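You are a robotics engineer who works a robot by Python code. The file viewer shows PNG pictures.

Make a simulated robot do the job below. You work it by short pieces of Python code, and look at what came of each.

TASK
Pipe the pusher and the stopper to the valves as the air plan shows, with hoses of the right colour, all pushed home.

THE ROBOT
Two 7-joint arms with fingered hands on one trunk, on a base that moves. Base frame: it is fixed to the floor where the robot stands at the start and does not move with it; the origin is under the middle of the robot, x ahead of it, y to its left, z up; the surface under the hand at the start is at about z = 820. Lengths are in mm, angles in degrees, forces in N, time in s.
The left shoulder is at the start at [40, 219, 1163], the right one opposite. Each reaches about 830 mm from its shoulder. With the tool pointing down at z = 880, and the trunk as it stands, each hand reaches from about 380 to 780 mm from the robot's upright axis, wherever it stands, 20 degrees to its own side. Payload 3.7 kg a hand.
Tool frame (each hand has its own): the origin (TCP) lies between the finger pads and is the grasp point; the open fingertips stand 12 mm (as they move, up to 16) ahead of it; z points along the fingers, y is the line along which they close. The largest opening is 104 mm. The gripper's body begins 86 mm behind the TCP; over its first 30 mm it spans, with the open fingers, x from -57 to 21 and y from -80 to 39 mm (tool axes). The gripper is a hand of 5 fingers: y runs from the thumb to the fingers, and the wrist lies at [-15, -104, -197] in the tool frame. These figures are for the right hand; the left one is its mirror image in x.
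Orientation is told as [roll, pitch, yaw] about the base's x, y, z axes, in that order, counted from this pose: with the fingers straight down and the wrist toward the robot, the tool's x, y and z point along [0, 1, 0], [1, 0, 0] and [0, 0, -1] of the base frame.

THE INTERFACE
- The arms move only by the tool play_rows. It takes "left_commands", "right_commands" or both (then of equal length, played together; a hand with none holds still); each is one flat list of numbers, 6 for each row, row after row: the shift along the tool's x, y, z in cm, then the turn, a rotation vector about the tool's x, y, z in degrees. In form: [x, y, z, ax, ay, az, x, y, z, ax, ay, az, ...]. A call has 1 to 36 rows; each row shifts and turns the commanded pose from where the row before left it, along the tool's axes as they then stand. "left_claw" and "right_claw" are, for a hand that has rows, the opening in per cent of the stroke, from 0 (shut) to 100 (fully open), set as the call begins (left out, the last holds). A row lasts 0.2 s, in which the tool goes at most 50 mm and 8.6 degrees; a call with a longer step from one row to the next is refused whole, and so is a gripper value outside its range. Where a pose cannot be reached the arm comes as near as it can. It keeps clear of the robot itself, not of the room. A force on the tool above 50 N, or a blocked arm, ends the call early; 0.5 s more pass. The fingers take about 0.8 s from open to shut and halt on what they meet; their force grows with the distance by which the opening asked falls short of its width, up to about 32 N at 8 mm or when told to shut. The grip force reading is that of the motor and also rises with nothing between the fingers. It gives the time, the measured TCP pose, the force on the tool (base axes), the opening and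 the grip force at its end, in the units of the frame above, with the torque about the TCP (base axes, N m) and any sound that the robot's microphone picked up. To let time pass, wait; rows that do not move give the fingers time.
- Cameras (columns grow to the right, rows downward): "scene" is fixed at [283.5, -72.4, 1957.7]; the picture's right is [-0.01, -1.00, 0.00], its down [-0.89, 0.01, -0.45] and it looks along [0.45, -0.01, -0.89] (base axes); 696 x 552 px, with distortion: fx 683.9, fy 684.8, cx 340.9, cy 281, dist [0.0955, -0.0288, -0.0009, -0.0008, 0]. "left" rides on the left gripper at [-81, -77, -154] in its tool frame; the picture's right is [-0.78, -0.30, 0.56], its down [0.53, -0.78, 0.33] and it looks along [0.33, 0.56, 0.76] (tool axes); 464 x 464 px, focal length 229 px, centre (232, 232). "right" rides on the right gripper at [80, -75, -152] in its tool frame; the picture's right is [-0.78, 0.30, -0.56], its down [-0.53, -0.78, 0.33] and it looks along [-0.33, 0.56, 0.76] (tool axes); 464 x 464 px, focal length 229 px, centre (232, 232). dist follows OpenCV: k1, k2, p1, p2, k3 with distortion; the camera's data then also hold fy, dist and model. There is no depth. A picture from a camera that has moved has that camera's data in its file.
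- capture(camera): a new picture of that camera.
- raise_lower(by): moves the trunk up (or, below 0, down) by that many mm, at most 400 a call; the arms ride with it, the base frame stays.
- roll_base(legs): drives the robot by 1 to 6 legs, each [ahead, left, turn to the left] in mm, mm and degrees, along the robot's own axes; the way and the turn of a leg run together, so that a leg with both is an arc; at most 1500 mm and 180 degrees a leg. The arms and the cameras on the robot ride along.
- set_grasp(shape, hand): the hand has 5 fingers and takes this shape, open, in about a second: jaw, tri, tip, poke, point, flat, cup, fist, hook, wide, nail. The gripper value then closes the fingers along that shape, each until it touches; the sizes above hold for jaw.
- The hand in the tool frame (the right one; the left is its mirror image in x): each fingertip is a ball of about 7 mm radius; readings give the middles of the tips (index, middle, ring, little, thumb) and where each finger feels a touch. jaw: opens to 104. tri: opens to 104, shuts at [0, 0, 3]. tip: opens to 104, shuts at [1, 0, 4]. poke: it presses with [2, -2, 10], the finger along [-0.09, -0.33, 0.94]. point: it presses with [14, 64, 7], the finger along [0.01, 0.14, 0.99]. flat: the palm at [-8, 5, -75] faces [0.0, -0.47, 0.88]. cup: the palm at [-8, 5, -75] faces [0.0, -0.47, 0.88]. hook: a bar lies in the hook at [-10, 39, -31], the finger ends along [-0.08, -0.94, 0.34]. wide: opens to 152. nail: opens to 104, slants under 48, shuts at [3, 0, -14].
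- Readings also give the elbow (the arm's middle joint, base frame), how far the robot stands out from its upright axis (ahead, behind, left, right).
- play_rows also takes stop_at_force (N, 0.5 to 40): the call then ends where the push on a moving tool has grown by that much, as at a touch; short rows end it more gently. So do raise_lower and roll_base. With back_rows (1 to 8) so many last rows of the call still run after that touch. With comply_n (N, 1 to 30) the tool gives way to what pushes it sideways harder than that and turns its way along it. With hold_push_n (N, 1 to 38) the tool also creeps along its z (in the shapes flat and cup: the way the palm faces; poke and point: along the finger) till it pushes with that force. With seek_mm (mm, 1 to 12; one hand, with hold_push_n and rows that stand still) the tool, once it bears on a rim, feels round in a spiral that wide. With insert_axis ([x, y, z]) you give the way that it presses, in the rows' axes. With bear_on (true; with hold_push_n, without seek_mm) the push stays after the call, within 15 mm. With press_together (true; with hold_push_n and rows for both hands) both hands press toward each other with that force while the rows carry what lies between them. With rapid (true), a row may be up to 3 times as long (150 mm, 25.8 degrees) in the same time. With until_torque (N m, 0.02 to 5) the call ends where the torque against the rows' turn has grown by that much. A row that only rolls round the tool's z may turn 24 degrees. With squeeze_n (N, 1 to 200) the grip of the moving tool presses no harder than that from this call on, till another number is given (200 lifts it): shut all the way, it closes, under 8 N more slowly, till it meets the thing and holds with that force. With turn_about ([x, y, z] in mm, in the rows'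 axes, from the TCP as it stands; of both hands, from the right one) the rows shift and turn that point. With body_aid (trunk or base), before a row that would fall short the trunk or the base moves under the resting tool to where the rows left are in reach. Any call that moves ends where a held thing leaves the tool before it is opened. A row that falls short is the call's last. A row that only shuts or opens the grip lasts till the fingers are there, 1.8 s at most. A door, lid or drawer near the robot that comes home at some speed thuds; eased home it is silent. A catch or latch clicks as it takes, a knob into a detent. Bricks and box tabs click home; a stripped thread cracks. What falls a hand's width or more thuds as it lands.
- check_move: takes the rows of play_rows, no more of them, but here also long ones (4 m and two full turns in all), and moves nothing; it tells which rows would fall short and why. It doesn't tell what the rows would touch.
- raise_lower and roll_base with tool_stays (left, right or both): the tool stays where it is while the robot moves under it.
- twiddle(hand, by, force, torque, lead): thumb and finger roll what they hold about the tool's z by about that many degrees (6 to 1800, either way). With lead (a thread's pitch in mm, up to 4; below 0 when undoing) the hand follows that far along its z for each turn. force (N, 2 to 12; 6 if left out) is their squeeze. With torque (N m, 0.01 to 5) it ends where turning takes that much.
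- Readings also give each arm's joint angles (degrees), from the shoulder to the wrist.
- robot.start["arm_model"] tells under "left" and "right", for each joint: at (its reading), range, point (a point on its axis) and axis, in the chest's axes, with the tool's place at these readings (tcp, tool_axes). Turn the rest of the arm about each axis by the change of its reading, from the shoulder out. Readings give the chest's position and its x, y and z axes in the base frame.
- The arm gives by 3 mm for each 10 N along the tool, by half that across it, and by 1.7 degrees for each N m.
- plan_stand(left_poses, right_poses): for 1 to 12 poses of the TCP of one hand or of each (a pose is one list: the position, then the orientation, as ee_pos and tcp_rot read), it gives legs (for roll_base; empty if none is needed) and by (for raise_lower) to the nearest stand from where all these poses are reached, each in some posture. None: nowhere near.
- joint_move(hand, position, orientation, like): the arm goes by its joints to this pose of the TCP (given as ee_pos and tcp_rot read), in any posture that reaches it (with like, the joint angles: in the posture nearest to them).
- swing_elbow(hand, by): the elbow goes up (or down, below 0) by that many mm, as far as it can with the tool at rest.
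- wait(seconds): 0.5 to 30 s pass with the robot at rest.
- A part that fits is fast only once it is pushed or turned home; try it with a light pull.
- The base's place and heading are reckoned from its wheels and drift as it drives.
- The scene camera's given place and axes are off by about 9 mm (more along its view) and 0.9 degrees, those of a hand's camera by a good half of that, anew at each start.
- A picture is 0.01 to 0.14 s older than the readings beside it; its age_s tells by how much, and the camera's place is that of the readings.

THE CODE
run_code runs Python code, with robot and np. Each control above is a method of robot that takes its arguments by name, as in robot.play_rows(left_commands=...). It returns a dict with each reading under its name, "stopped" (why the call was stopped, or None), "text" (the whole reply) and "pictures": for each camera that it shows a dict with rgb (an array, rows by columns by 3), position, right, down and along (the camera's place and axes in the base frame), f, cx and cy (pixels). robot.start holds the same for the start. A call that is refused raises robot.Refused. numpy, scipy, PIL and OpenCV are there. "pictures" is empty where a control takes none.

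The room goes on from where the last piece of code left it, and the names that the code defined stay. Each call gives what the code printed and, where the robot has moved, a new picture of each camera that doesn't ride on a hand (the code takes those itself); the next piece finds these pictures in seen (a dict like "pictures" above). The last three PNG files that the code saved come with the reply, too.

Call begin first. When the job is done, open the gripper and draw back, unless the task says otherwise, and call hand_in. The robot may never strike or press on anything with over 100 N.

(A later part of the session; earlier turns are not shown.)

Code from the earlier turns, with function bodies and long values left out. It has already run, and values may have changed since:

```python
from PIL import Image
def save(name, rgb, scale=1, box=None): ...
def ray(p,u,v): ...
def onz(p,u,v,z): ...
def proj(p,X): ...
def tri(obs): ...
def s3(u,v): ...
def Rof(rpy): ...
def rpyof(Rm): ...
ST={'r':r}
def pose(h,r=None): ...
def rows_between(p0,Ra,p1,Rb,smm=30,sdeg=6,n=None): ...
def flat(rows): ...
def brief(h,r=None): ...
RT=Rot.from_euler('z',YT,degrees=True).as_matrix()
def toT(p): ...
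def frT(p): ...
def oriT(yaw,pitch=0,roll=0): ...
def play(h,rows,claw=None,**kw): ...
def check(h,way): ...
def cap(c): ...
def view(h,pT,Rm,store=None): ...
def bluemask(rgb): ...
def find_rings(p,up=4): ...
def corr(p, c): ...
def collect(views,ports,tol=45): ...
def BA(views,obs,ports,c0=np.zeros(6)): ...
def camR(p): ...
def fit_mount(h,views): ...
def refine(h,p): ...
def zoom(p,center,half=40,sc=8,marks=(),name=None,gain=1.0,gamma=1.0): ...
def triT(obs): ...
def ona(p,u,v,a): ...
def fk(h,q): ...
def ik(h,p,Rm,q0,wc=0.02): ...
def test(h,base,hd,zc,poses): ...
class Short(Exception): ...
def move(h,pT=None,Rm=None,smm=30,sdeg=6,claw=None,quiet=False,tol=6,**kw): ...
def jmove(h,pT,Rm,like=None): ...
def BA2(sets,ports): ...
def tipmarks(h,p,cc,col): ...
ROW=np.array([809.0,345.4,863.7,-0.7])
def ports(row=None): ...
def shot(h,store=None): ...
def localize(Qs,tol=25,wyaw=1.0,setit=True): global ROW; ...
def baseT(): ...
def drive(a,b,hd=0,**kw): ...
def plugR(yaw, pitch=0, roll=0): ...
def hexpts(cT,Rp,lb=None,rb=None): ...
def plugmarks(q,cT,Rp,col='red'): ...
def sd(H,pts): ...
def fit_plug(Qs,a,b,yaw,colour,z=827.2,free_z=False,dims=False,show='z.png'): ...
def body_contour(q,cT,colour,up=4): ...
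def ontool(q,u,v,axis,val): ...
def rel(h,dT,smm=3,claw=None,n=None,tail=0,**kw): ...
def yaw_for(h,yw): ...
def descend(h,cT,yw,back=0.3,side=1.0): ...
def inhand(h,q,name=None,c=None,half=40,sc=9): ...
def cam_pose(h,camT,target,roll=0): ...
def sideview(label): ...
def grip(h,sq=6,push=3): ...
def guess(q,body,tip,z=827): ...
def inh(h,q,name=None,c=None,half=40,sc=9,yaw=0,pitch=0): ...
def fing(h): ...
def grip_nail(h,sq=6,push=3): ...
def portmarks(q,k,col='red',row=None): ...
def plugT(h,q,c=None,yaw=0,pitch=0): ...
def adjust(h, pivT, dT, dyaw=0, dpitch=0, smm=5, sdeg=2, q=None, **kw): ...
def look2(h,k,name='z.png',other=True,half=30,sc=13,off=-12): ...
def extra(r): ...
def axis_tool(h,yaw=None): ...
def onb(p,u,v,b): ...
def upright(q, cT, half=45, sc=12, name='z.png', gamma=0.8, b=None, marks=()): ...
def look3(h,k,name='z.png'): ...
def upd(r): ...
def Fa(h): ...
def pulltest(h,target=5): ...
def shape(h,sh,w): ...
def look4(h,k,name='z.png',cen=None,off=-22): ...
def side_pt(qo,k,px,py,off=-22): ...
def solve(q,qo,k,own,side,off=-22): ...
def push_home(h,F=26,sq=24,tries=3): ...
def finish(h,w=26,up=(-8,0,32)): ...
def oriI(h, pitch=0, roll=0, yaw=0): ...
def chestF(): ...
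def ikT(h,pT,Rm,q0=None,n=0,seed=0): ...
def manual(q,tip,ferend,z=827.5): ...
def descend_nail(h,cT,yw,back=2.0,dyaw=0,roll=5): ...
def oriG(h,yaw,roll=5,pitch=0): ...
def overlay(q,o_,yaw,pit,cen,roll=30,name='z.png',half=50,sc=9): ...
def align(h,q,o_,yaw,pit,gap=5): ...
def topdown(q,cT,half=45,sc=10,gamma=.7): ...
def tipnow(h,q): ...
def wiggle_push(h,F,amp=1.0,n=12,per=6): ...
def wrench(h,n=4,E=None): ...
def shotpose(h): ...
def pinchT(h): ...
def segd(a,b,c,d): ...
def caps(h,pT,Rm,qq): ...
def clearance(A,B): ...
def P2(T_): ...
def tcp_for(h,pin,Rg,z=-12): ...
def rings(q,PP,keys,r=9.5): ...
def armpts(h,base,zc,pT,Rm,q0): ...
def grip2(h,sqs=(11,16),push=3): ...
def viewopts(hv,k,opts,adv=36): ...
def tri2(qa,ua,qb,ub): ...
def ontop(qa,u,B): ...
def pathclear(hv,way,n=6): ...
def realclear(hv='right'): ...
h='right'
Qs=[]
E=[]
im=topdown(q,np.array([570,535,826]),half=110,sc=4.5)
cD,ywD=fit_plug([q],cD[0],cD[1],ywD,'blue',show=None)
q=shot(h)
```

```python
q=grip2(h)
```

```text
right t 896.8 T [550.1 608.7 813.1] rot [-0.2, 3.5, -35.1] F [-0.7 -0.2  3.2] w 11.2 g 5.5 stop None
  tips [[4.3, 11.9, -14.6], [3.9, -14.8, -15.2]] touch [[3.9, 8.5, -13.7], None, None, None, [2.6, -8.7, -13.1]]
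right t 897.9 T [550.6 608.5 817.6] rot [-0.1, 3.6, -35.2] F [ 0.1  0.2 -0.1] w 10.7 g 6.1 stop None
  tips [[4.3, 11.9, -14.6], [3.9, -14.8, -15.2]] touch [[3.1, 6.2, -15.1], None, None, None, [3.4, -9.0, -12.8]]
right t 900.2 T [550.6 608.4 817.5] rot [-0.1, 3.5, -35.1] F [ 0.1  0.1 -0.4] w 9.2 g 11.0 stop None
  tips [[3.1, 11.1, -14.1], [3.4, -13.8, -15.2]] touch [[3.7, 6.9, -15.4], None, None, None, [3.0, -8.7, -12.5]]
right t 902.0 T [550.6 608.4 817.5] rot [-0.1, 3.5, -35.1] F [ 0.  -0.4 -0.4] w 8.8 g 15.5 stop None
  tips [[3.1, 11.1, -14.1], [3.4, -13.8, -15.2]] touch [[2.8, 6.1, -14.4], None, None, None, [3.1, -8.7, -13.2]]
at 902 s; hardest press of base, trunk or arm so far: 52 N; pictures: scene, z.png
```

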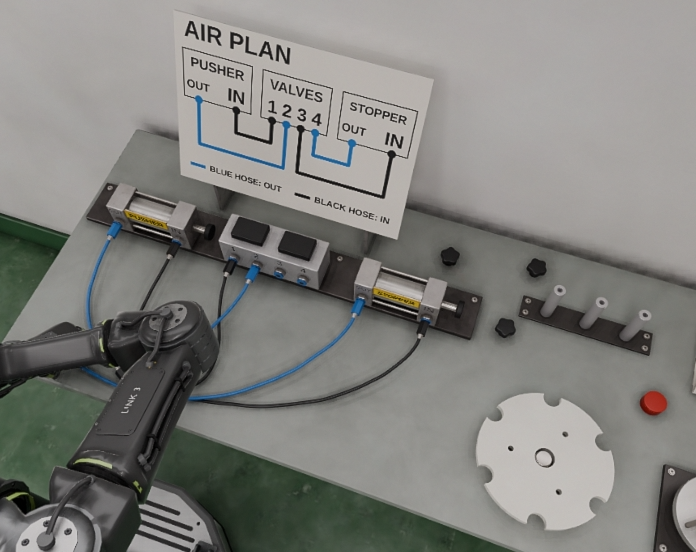

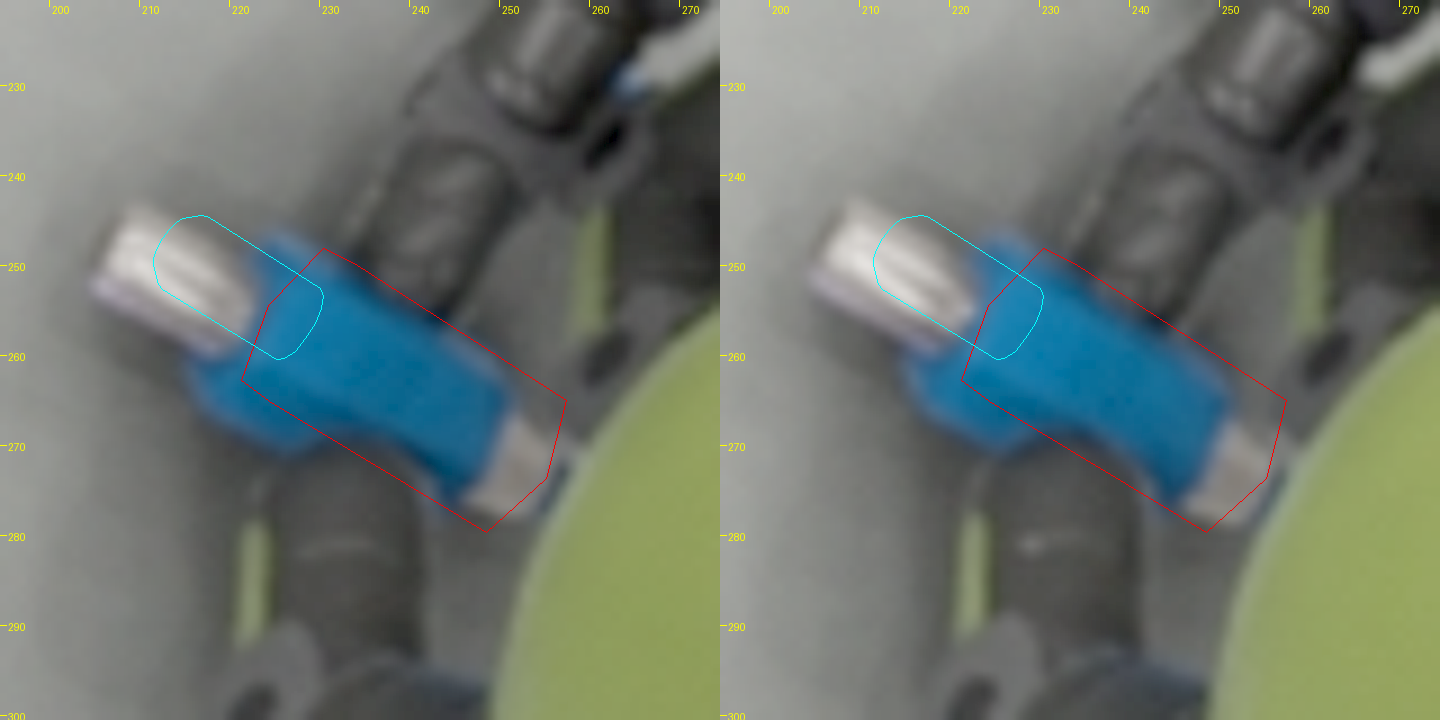

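```python
move(h,[560,600,925],oriG(h,-17,4),smm=8);fing(h)
move(h,[698,580,915],oriG(h,-36,4),smm=8,sdeg=3);fing(h)
move(h,[698,580,875],None,smm=8,stop_at_force=3);fing(h)
q=shot(h);save('l.png',q['rgb'],2)
p=cap('scene');save('s.png',p['rgb'],3,(20,200,460,460))
```

```text
right t 905.2 T [560.7 599.8 926. ] rot [0.0, 4.4, -37.2] F [ 0.8  0.2 -0.7] w 8.7 g 15.9 stop None
  tips [[3.1, 11.1, -14.1], [3.4, -13.8, -15.2]] touch [[3.5, 5.9, -14.1], None, None, None, [3.2, -9.3, -14.2]]
right t 909.3 T [696.2 579.4 913.5] rot [0.1, 3.9, -55.9] F [-0.5  0.2 -0.6] w 8.3 g 15.8 stop None
  tips [[3.2, 9.5, -13.7], [3.4, -13.8, -15.2]] touch [[2.2, 5.9, -14.1], None, None, None, [2.4, -9.1, -12.7]]
right t 911.3 T [698.5 579.6 875.7] rot [0.0, 3.8, -56.0] F [-0.   0.4 -1. ] w 8.3 g 16.0 stop None
  tips [[3.2, 9.5, -13.7], [3.4, -13.8, -15.2]] touch [[3.5, 5.6, -14.2], None, None, None, [2.1, -9.0, -13.8]]
at 912 s; hardest press of base, trunk or arm so far: 52 N; pictures: scene, l.png, s.png
```

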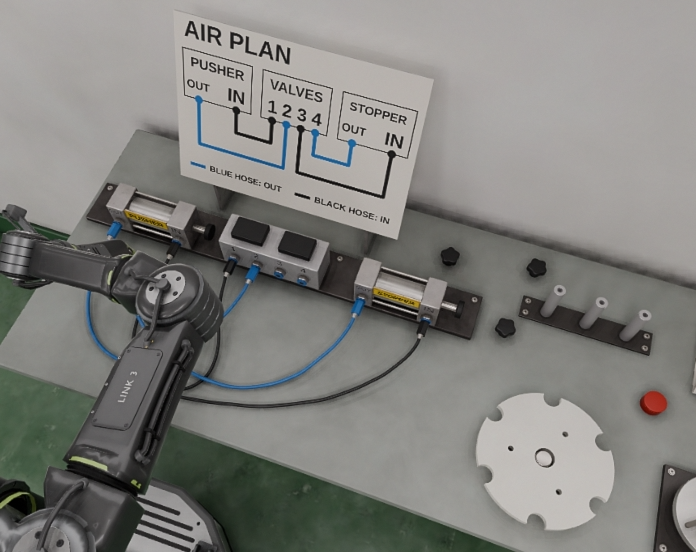

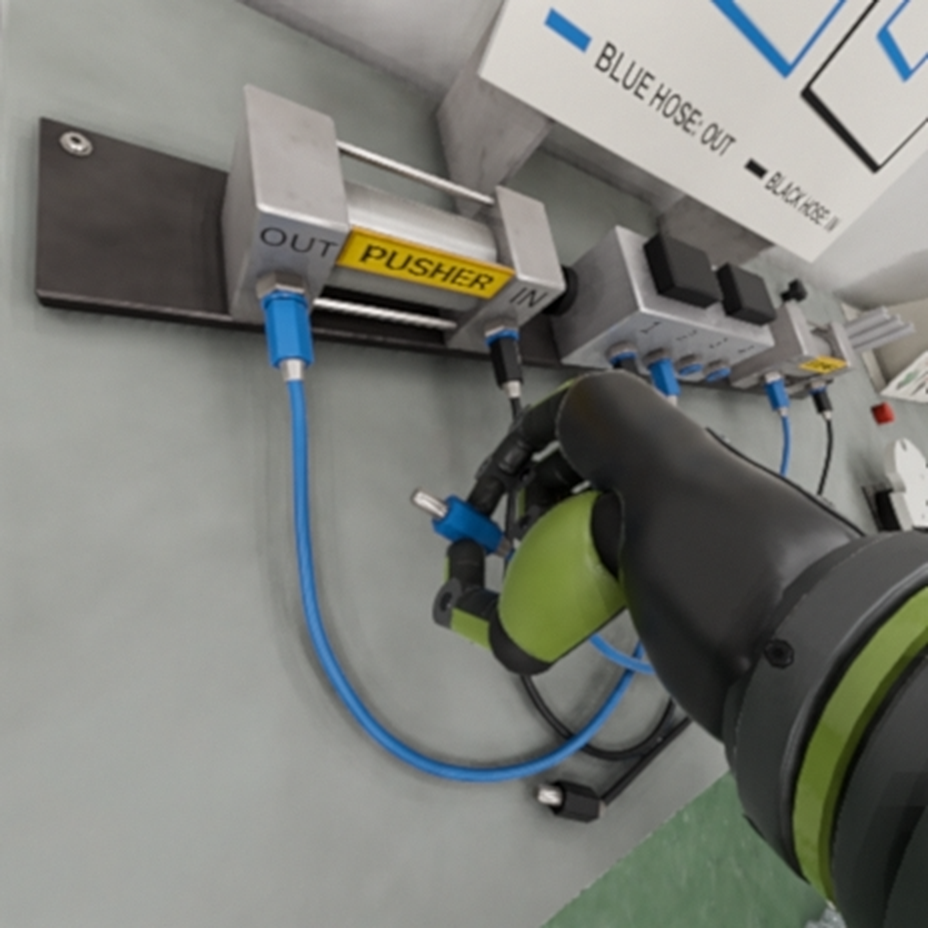

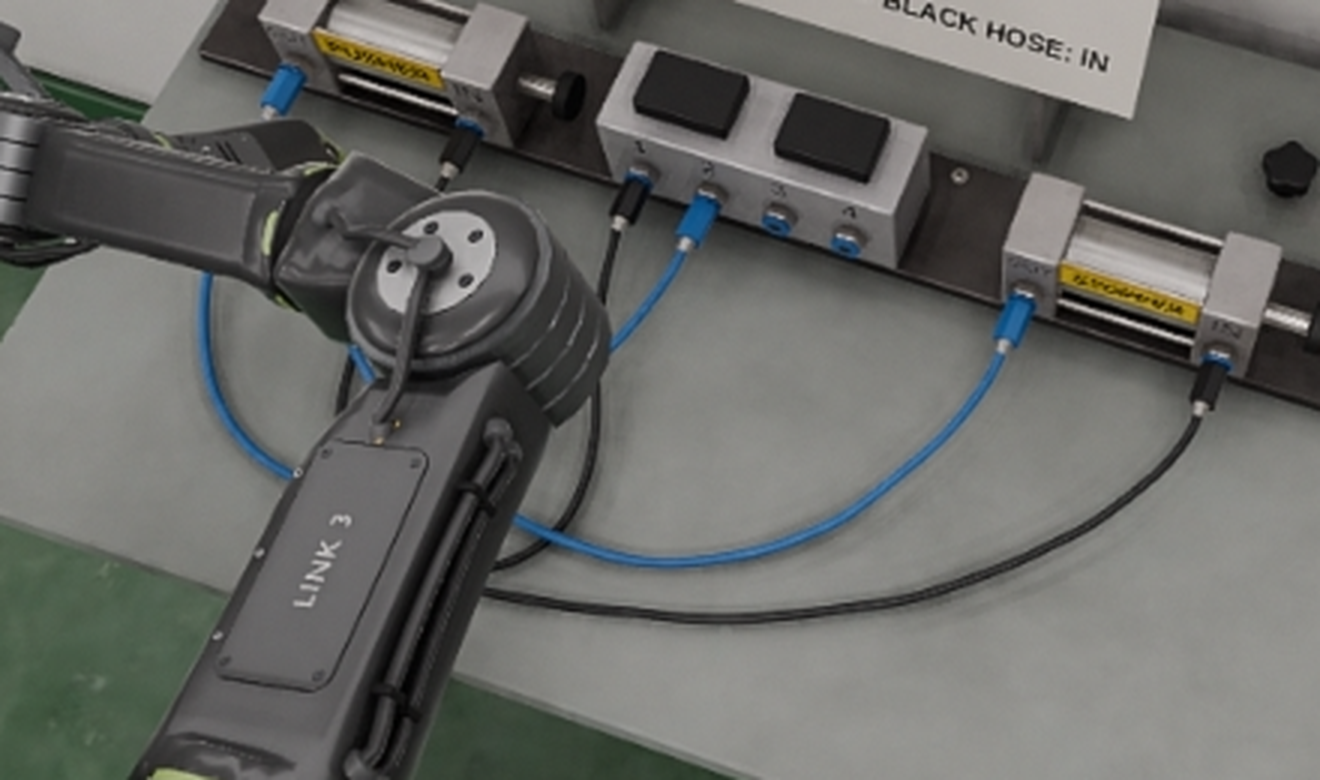

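```python
r=move(h,[698,580,826],None,smm=5,stop_at_force=2.5);fing(h)
if not r['stopped']: r=rel(h,[0,0,-14],smm=1,stop_at_force=2.5);fing(h)
q=shot(h);a=inh(h,q)
if toT(ST['r']['right_ee_pos'])[2]<818:
    play(h,[[0]*6]*5,22);brief(h);fing(h)
    q=shot(h)
b=inh(h,q);Image.fromarray(np.hstack([a,b])).save('z.png');save('l.png',q['rgb'],2)
```

```text
right t 914.2 T [698.5 581.5 827.5] rot [0.0, 3.8, -56.0] F [-0.5 -0.8  0.2] w 8.3 g 16.0 stop None
  tips [[3.2, 9.5, -13.7], [3.4, -13.8, -15.2]] touch [[3.1, 6.2, -14.0], None, None, None, [3.3, -9.4, -14.2]]
right t 917.5 T [699.5 579.6 814.8] rot [0.0, 3.8, -56.0] F [0.2 0.7 1.3] w 8.4 g 16.4 stop stopped in row 14 (right hand): the force on the tool changed by as much as was asked; the commanded pose now lies on the row's line, as far along as the tool got
  tips [[3.2, 9.5, -13.7], [3.4, -13.8, -15.2]] touch [[2.8, 6.1, -14.1], None, None, None, [3.4, -9.2, -14.1]]
right t 920.4 T [699.5 580.  814.7] rot [0.0, 3.8, -56.0] F [-0.2 -0.1  0.7] w 24.6 g 0.1 stop None
  tips [[2.1, 19.3, -13.7], [3.4, -19.5, -13.6]] touch [[5.2, 24.1, -7.7], None, None, None, None]
at 921 s; hardest press of base, trunk or arm so far: 52 N; pictures: scene, z.png, l.png
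```

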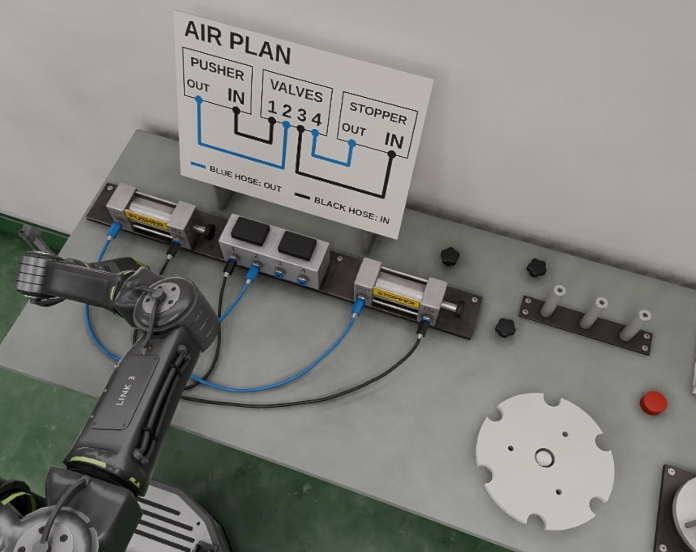

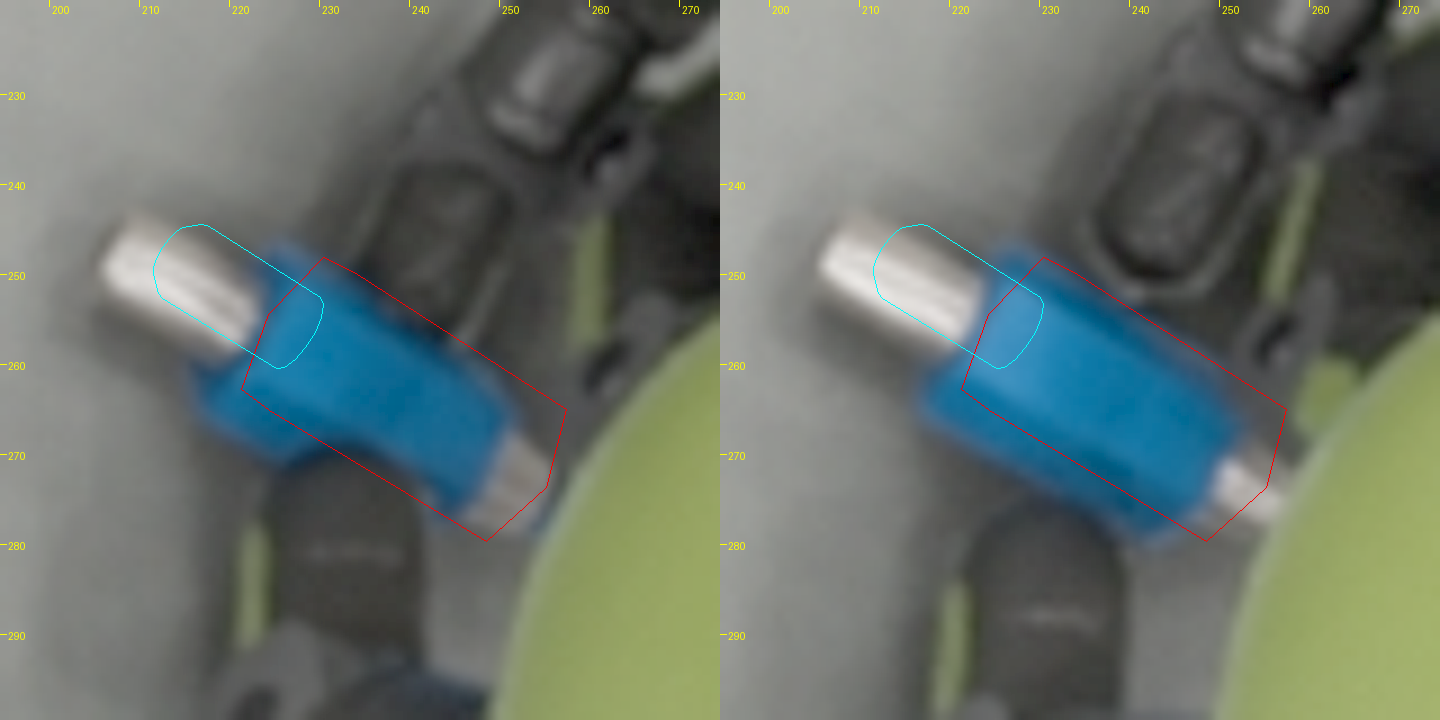

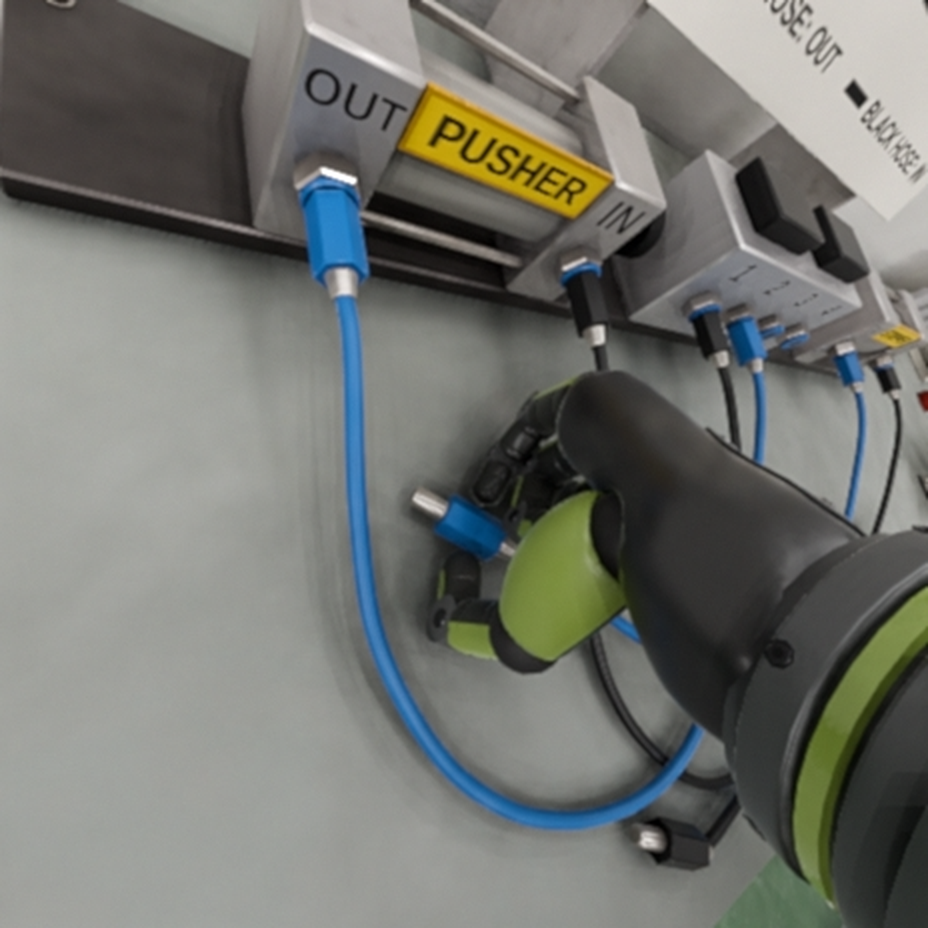

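```python
rel(h,[0,0,2],smm=1)
play(h,[[0]*6]*3,27)
r=rel(h,[0,0,60],smm=6,stop_at_force=3)
move(h,[555,505,890],oriG(h,-30,4),smm=12)
q=shot(h);save('l.png',q['rgb'],2);print(ST['r']['right_joint angles'])
im=topdown(q,np.array([570,515,826]),half=80,sc=6);Image.fromarray(im).save('z.png')
```

```text
right t 921.7 T [698.9 579.8 817.4] rot [0.0, 3.8, -56.0] F [-0.4  0.1  1.1] w 22.4 g 0.0 stop None
right t 925.4 T [698.7 581.6 874.8] rot [0.0, 3.8, -56.0] F [ 0.2 -0.2  0.9] w 26.5 g 0.0 stop None
right t 928.7 T [555.7 503.9 891.3] rot [0.1, 4.3, -50.2] F [-0.2  0.2 -0.6] w 26.5 g 0.1 stop None
[89.1, 12.4, -108.5, 127.2, -120.2, 103.3, -33.3]
at 929 s; hardest press of base, trunk or arm so far: 52 N; pictures: scene, l.png, z.png
```

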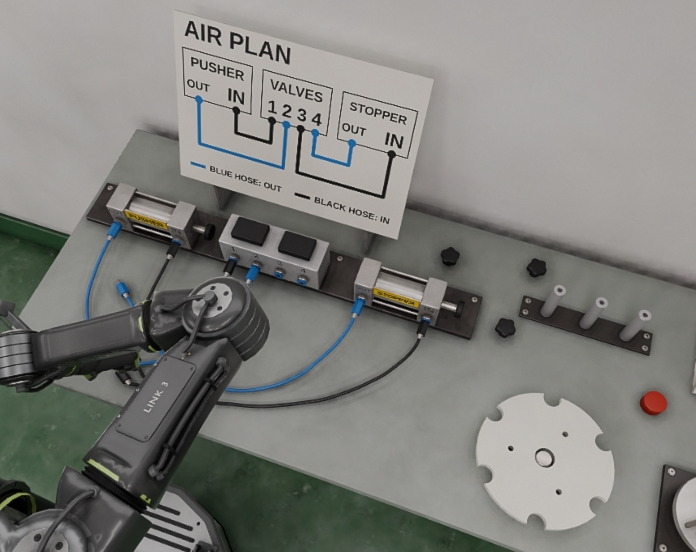

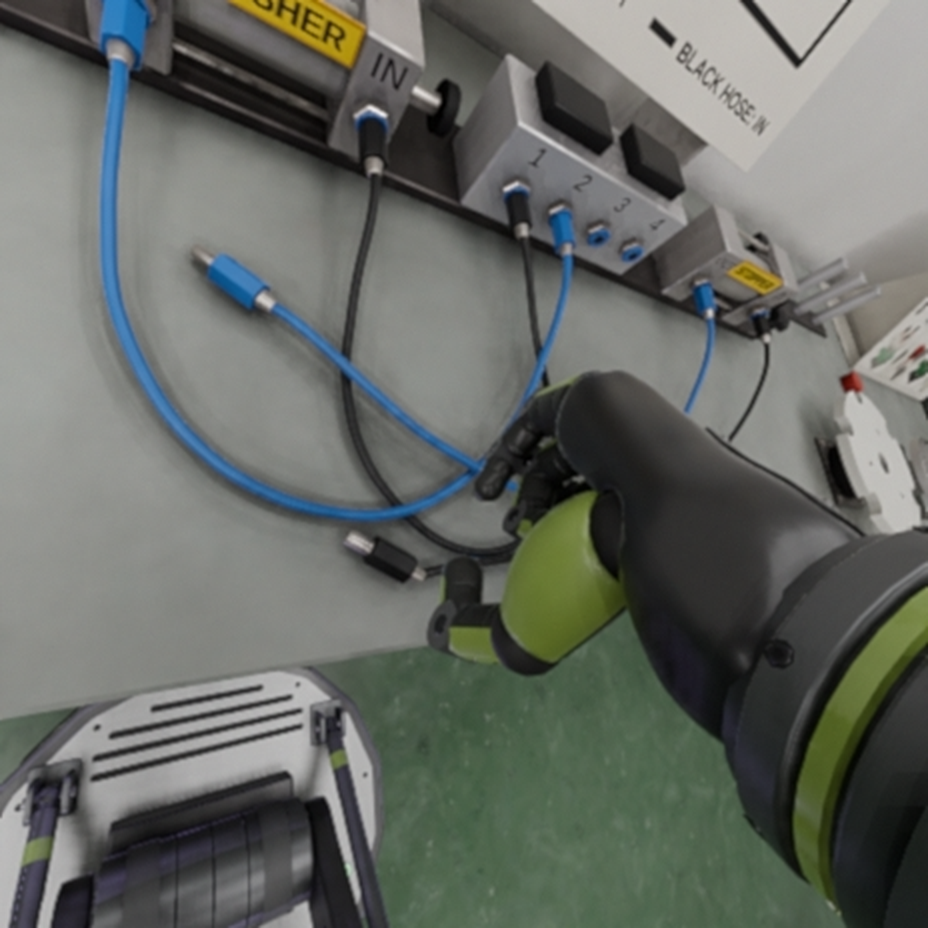

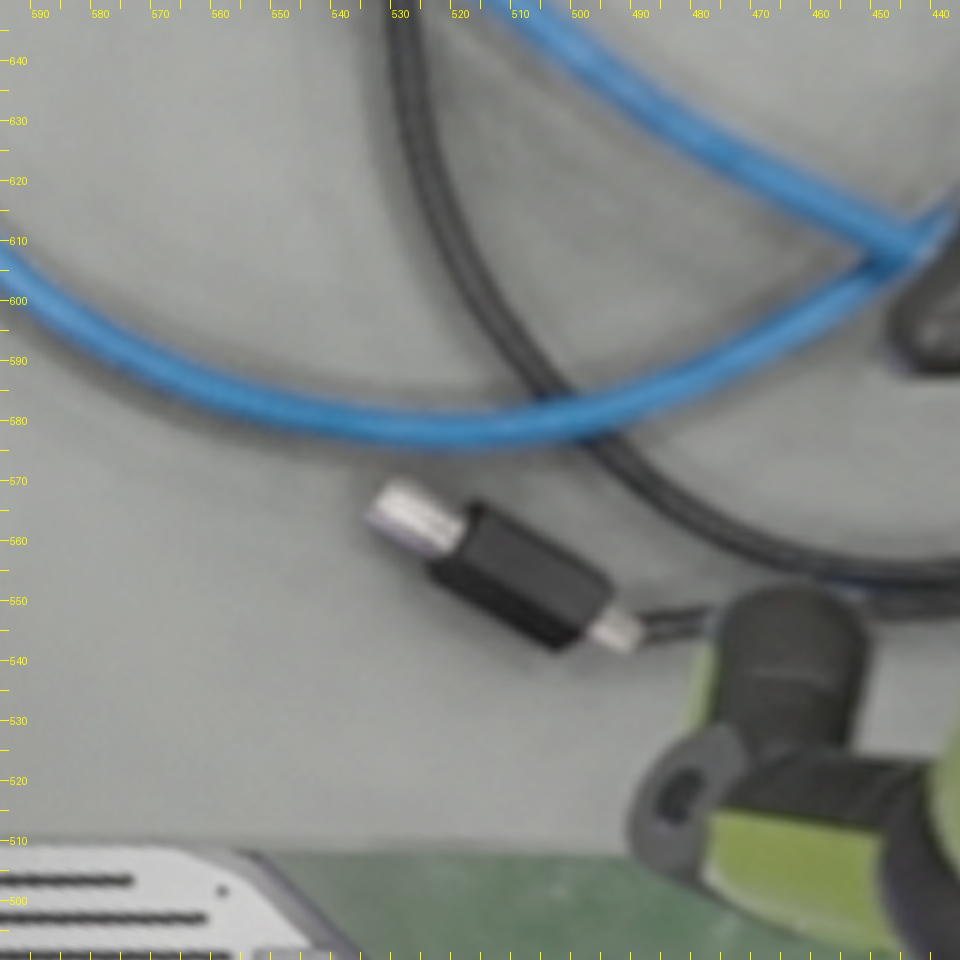

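```python
cC=np.array([553.5,509.5,827.3]);ywC=61
play(h,[[0]*6]*4,25)
side=plugR(ywC)[:,1]   # toward the thumb for the right hand
r=descend_nail(h,cC+2.5*side,ywC,back=0.0,roll=0)
q=shot(h);inh(h,q,'z.png');print('pinch',toT(q['tcp']+q['R']@np.array([2.5,-0.7,-14])),toT(q['tcp']));save('l.png',q['rgb'],2)
```

```text
right t 932.7 T [549.4 507.4 836.4] rot [-0.1, -0.2, -49.3] F [-0.3  0.2  0.3] w 26.5 g 0.1 stop None
err [0.7  0.63]
right t 935.1 T [549.5 507.4 820.3] rot [-0.1, -0.3, -49.3] F [0.3 1.3 1.6] w 26.5 g 0.2 stop stopped in row 5 (right hand): the force on the tool changed by as much as was asked; the commanded pose now lies on the row's line, as far along as the tool got
  tips [[2.0, 19.4, -14.2], [1.9, -21.7, -14.0]] touch None
pinch [551.27 511.35 835.58] [550.69 508.79 821.59]
at 936 s; hardest press of base, trunk or arm so far: 52 N; pictures: scene, z.png, l.png
```

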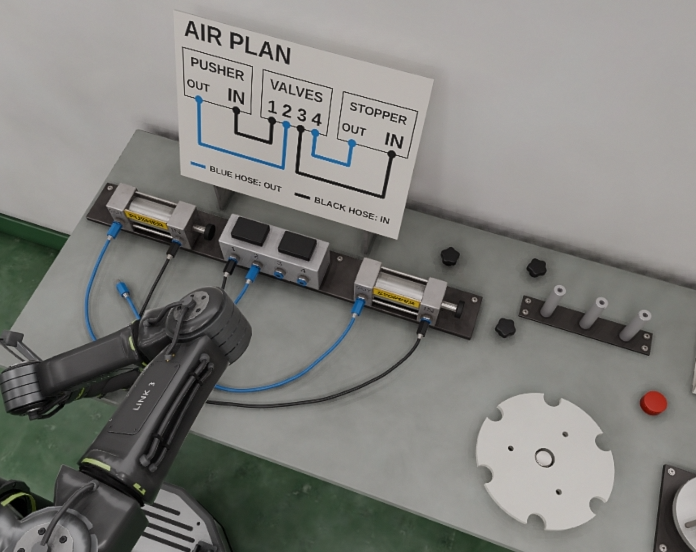

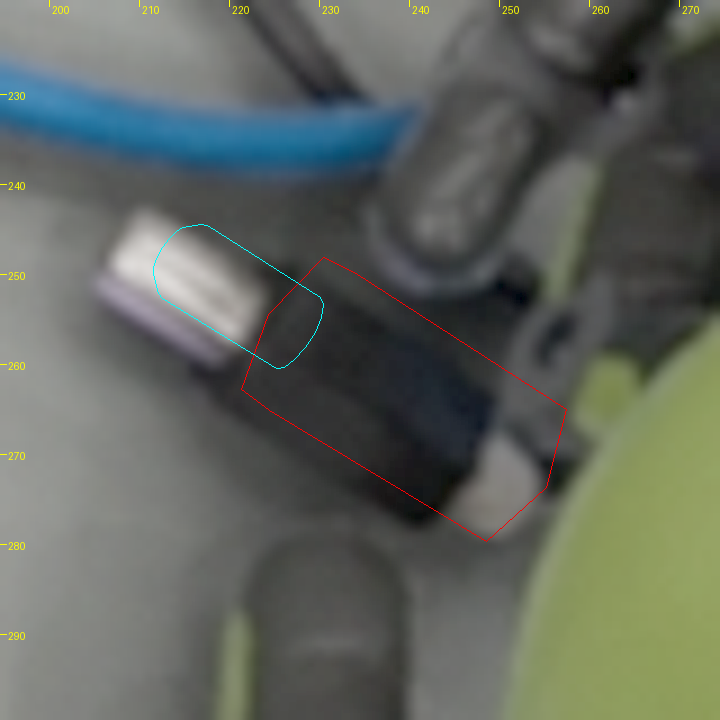

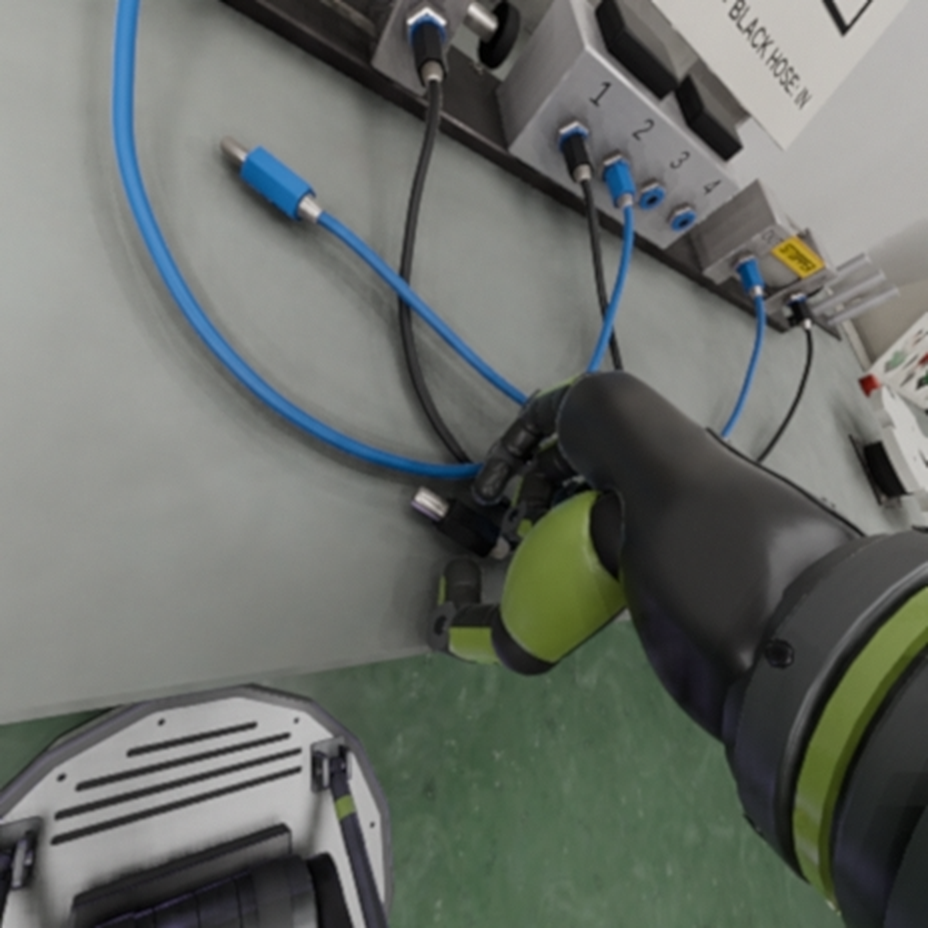

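```python
d=np.array([-0.96,0.28,0])
rel(h,[0,0,0.7],smm=1)
ims=[]
for i in range(3):
    r=rel(h,list(6*d),smm=1.5,stop_at_force=3)
    z=toT(ST['r']['right_ee_pos'])[2]
    if z>816.5: r=rel(h,[0,0,max(-3,816-z)],smm=1,stop_at_force=2)
    fing(h);q=shot(h);ims.append(inh(h,q,half=45,sc=6))
Image.fromarray(np.hstack(ims)).save('z.png');save('l.png',q['rgb'],2)
```

```text
right t 936.2 T [550.2 508.1 820.6] rot [-0.1, -0.2, -49.3] F [-0.2 -0.4  0.5] w 26.7 g 0.0 stop None
right t 937.6 T [544.9 510.  820.8] rot [-0.1, -0.2, -49.3] F [ 0.1 -0.2  0.9] w 26.7 g 0.0 stop None
right t 938.3 T [544.5 511.  820.2] rot [-0.1, -0.2, -49.3] F [0.2 0.7 2.4] w 25.8 g 0.0 stop None
  tips [[2.7, 19.8, -13.1], [1.4, -21.3, -14.2]] touch None
right t 940.0 T [538.8 511.2 818.9] rot [-0.2, -0.2, -48.8] F [-0.2 -0.3  0.3] w 26.2 g 0.2 stop None
right t 941.2 T [537.2 511.9 816.4] rot [-0.2, -0.2, -48.8] F [ 0.3 -0.5  0.2] w 26.2 g 0.0 stop None
  tips [[2.1, 19.8, -13.2], [1.4, -21.3, -14.2]] touch None
right t 942.8 T [533.7 513.9 815.1] rot [-0.2, -0.2, -48.8] F [ 0.4 -0.6 -0.1] w 26.8 g 0.0 stop None
  tips [[1.8, 20.2, -14.0], [2.5, -21.4, -14.9]] touch None
at 943 s; hardest press of base, trunk or arm so far: 52 N; pictures: scene, z.png, l.png
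```

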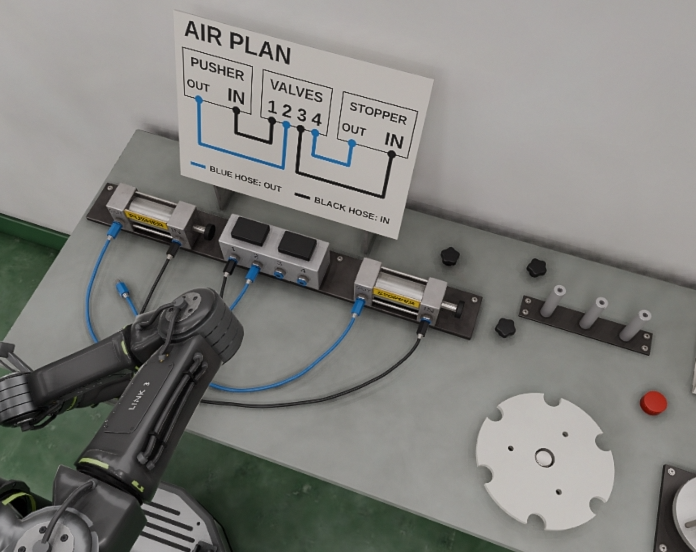

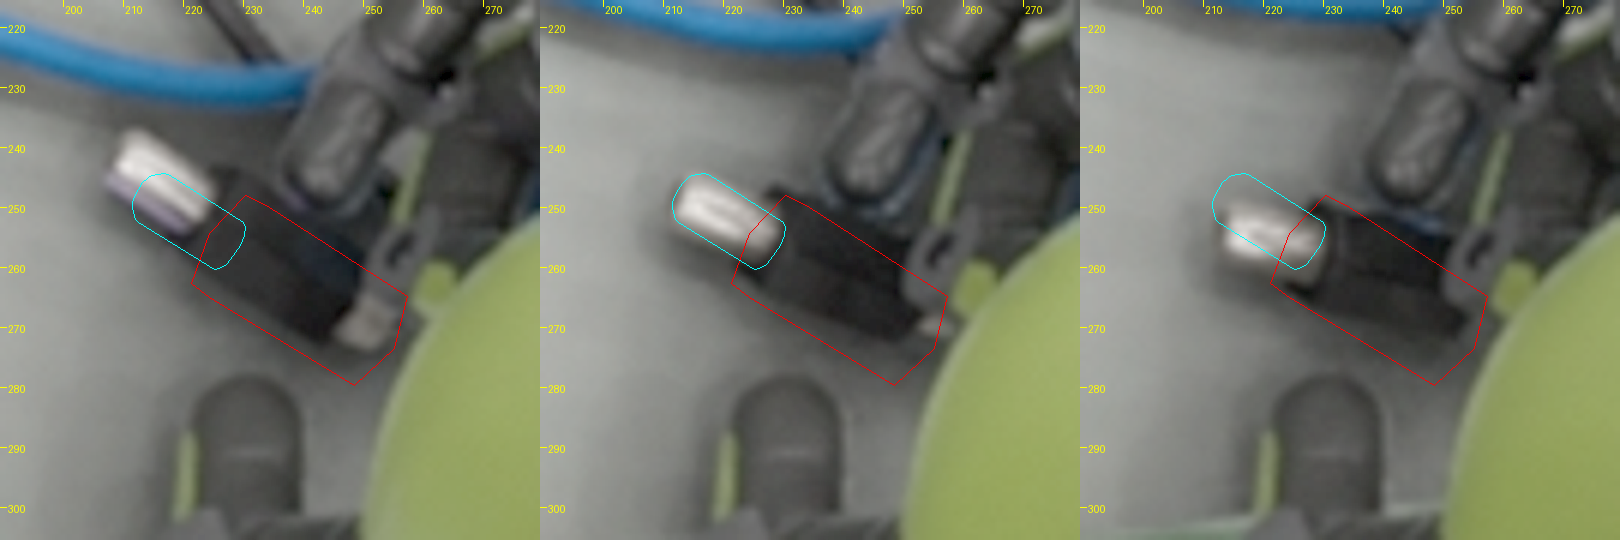

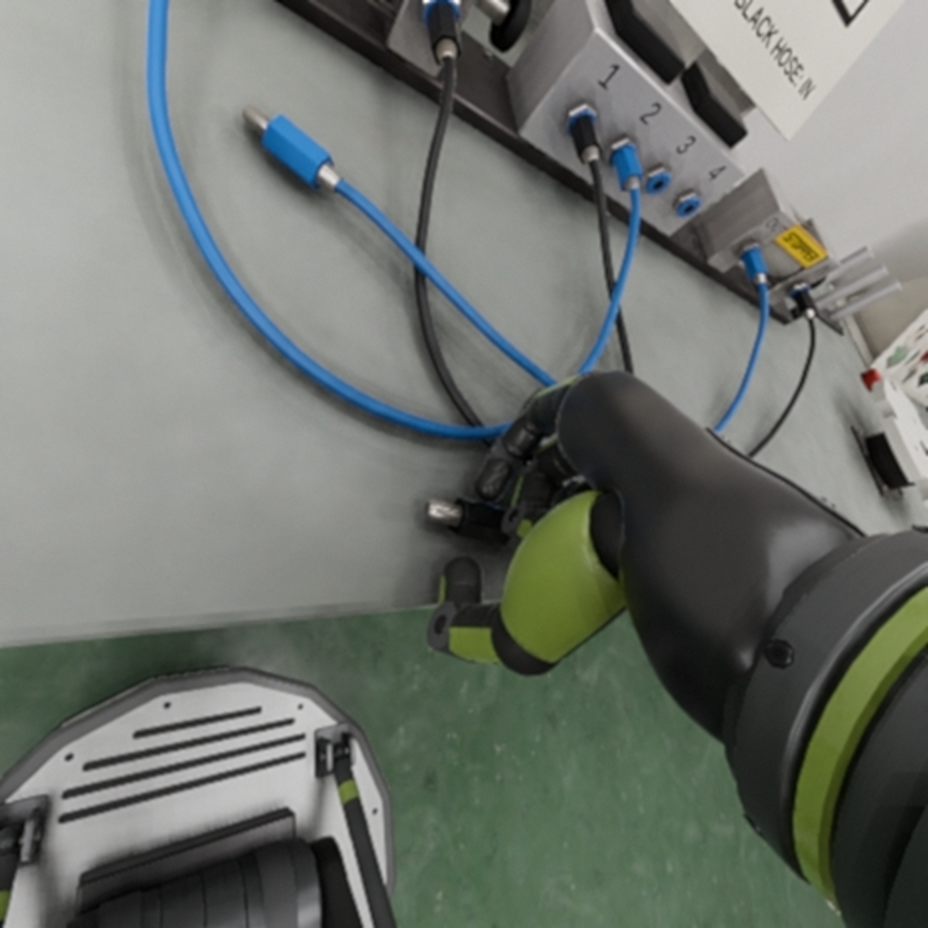

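```python
zoom(q,(236,258),32,14,[],'y.png',gamma=.5)
im=topdown(q,np.array([540,515,827.3]),half=40,sc=10,gamma=.5);Image.fromarray(im).save('z.png')
print('pinch',toT(q['tcp']+q['R']@np.array([2.5,-0.7,-14])))
```

```text
pinch [534.44 515.9  830.08]
at 943 s; hardest press of base, trunk or arm so far: 52 N; pictures: y.png, z.png
```

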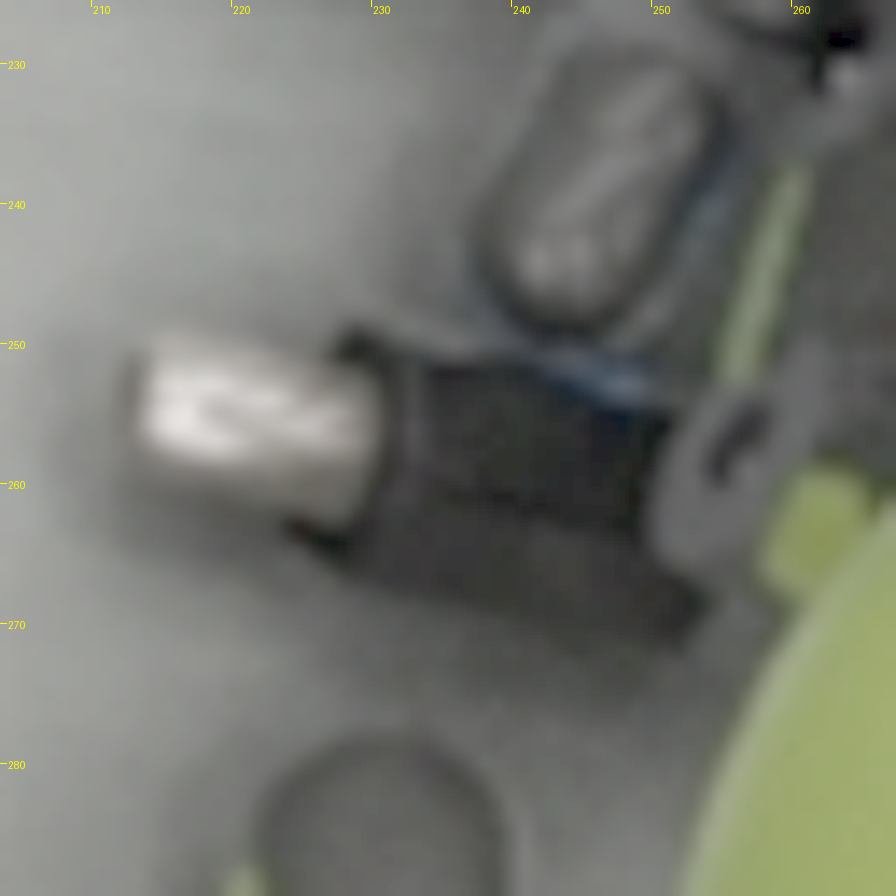

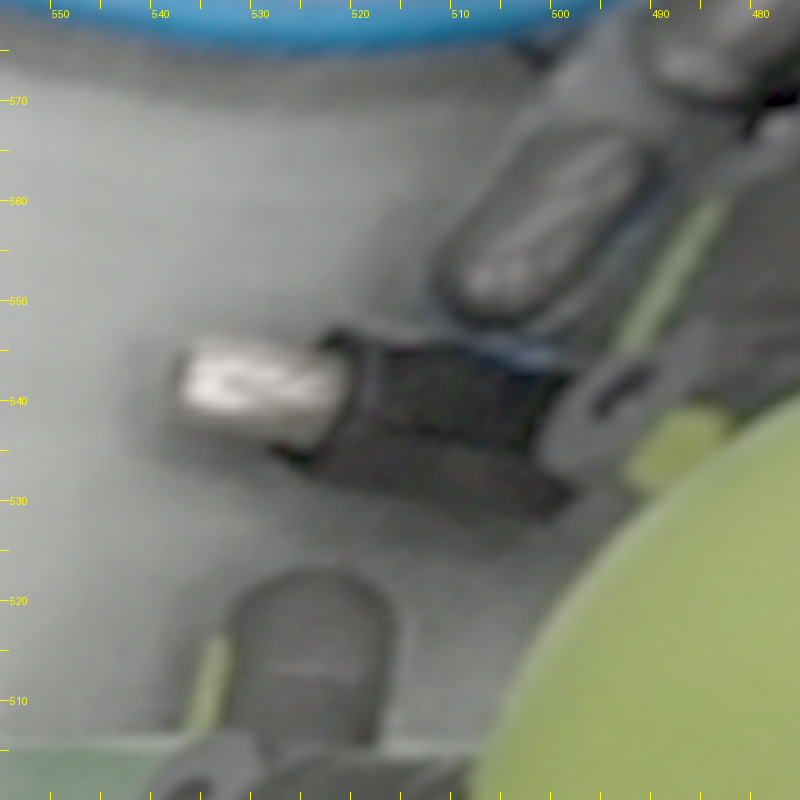

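```python
tg=np.array([535.6,508.5,832.5]);Rg=oriG(h,-9,4)
t=tg-RT.T@Rg@np.array([2.5,-0.7,-14])
r=play(h,rows_between(q['tcp'],q['R'],frT(t),Rg,2,3),stop_at_force=3);brief(h)
q=shot(h);pin=toT(q['tcp']+q['R']@np.array([2.5,-0.7,-14]));print('pinch',pin)
r=rel(h,[0,0,-9],smm=1,stop_at_force=2.5);fing(h)
q=shot(h);inh(h,q,'z.png');print('pinch',toT(q['tcp']+q['R']@np.array([2.5,-0.7,-14])),toT(q['tcp']))
```

```text
right t 946.0 T [533.  505.9 817.2] rot [0.1, 3.8, -29.2] F [0.2 0.5 0.5] w 26.4 g 0.0 stop None
pinch [533.14 508.8  830.91]
right t 947.8 T [534.2 506.8 817.4] rot [0.0, 3.9, -29.2] F [ 0.  -0.1  2.2] w 25.9 g 0.0 stop stopped in row 4 (right hand): the force on the tool changed by as much as was asked; the commanded pose now lies on the row's line, as far along as the tool got
  tips [[1.7, 19.5, -13.1], [2.5, -21.4, -14.9]] touch None
pinch [535.51 508.46 830.93] [534.9  506.06 816.91]
at 948 s; hardest press of base, trunk or arm so far: 52 N; pictures: scene, z.png
```

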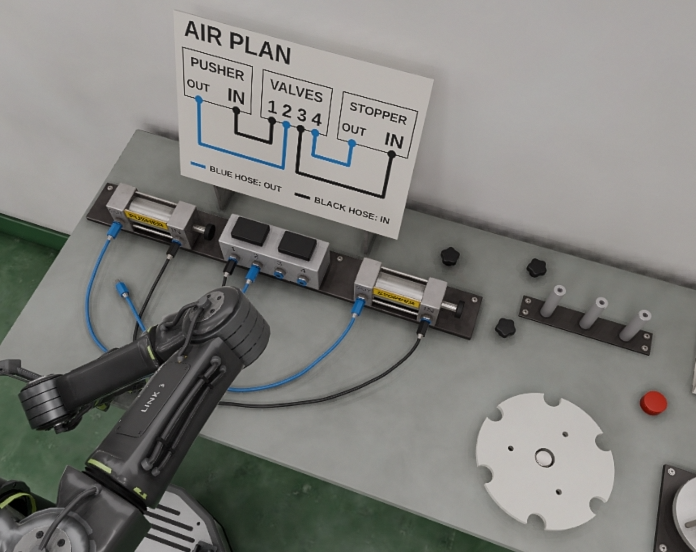

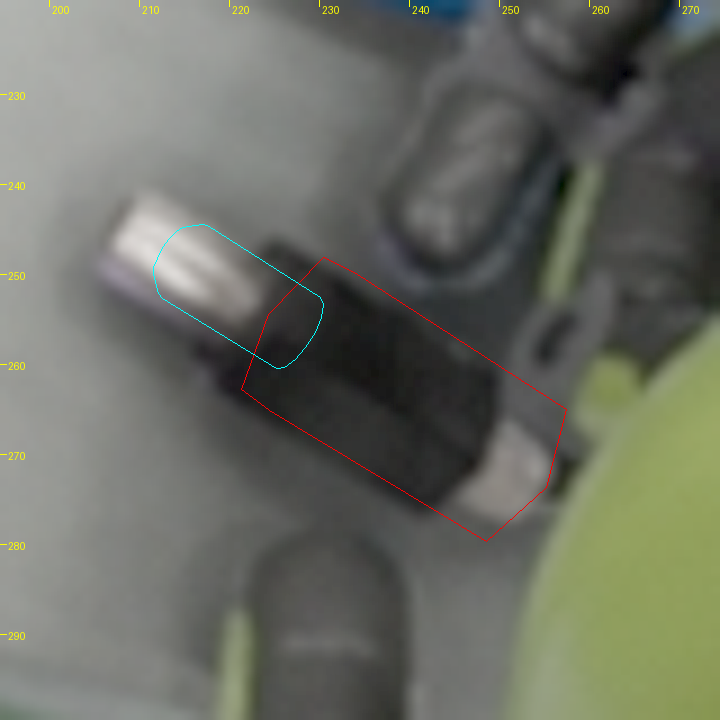

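```python
rel(h,[0,0,1.5],smm=1)
play(h,[[0]*6]*4,20);brief(h);fing(h)
r=rel(h,[-4.5,0.7,0],smm=1.5,stop_at_force=3)
r=rel(h,[0,0,-8],smm=1,stop_at_force=2.5);fing(h)
q=shot(h);inh(h,q,'z.png');print('pinch',toT(q['tcp']+q['R']@np.array([2.5,-0.7,-14])),toT(q['tcp']))
```

```text
right t 949.2 T [534.5 506.  817.2] rot [0.1, 3.9, -29.2] F [-0.3 -0.1  0.2] w 26.2 g 0.0 stop None
right t 950.6 T [534.5 506.2 817. ] rot [0.1, 4.0, -29.0] F [-0.1 -0.   0.1] w 20.3 g 0.2 stop None
  tips [[2.7, 16.7, -13.8], [3.5, -18.1, -14.6]] touch None
right t 951.7 T [530.5 506.7 817. ] rot [0.1, 3.8, -29.2] F [ 1.   0.6 -0.9] w 20.3 g 0.0 stop None
right t 953.4 T [530.7 507.5 813.9] rot [0.1, 3.8, -29.1] F [-0.3 -0.5  0.4] w 20.2 g 0.0 stop stopped in row 6 (right hand): the force on the tool changed by as much as was asked; the commanded pose now lies on the row's line, as far along as the tool got
  tips [[1.7, 18.3, -14.5], [3.5, -18.1, -14.6]] touch [[5.4, 22.3, -6.8], None, None, None, None]
pinch [530.52 508.63 828.99] [529.85 506.23 814.97]
at 954 s; hardest press of base, trunk or arm so far: 52 N; pictures: scene, z.png
```

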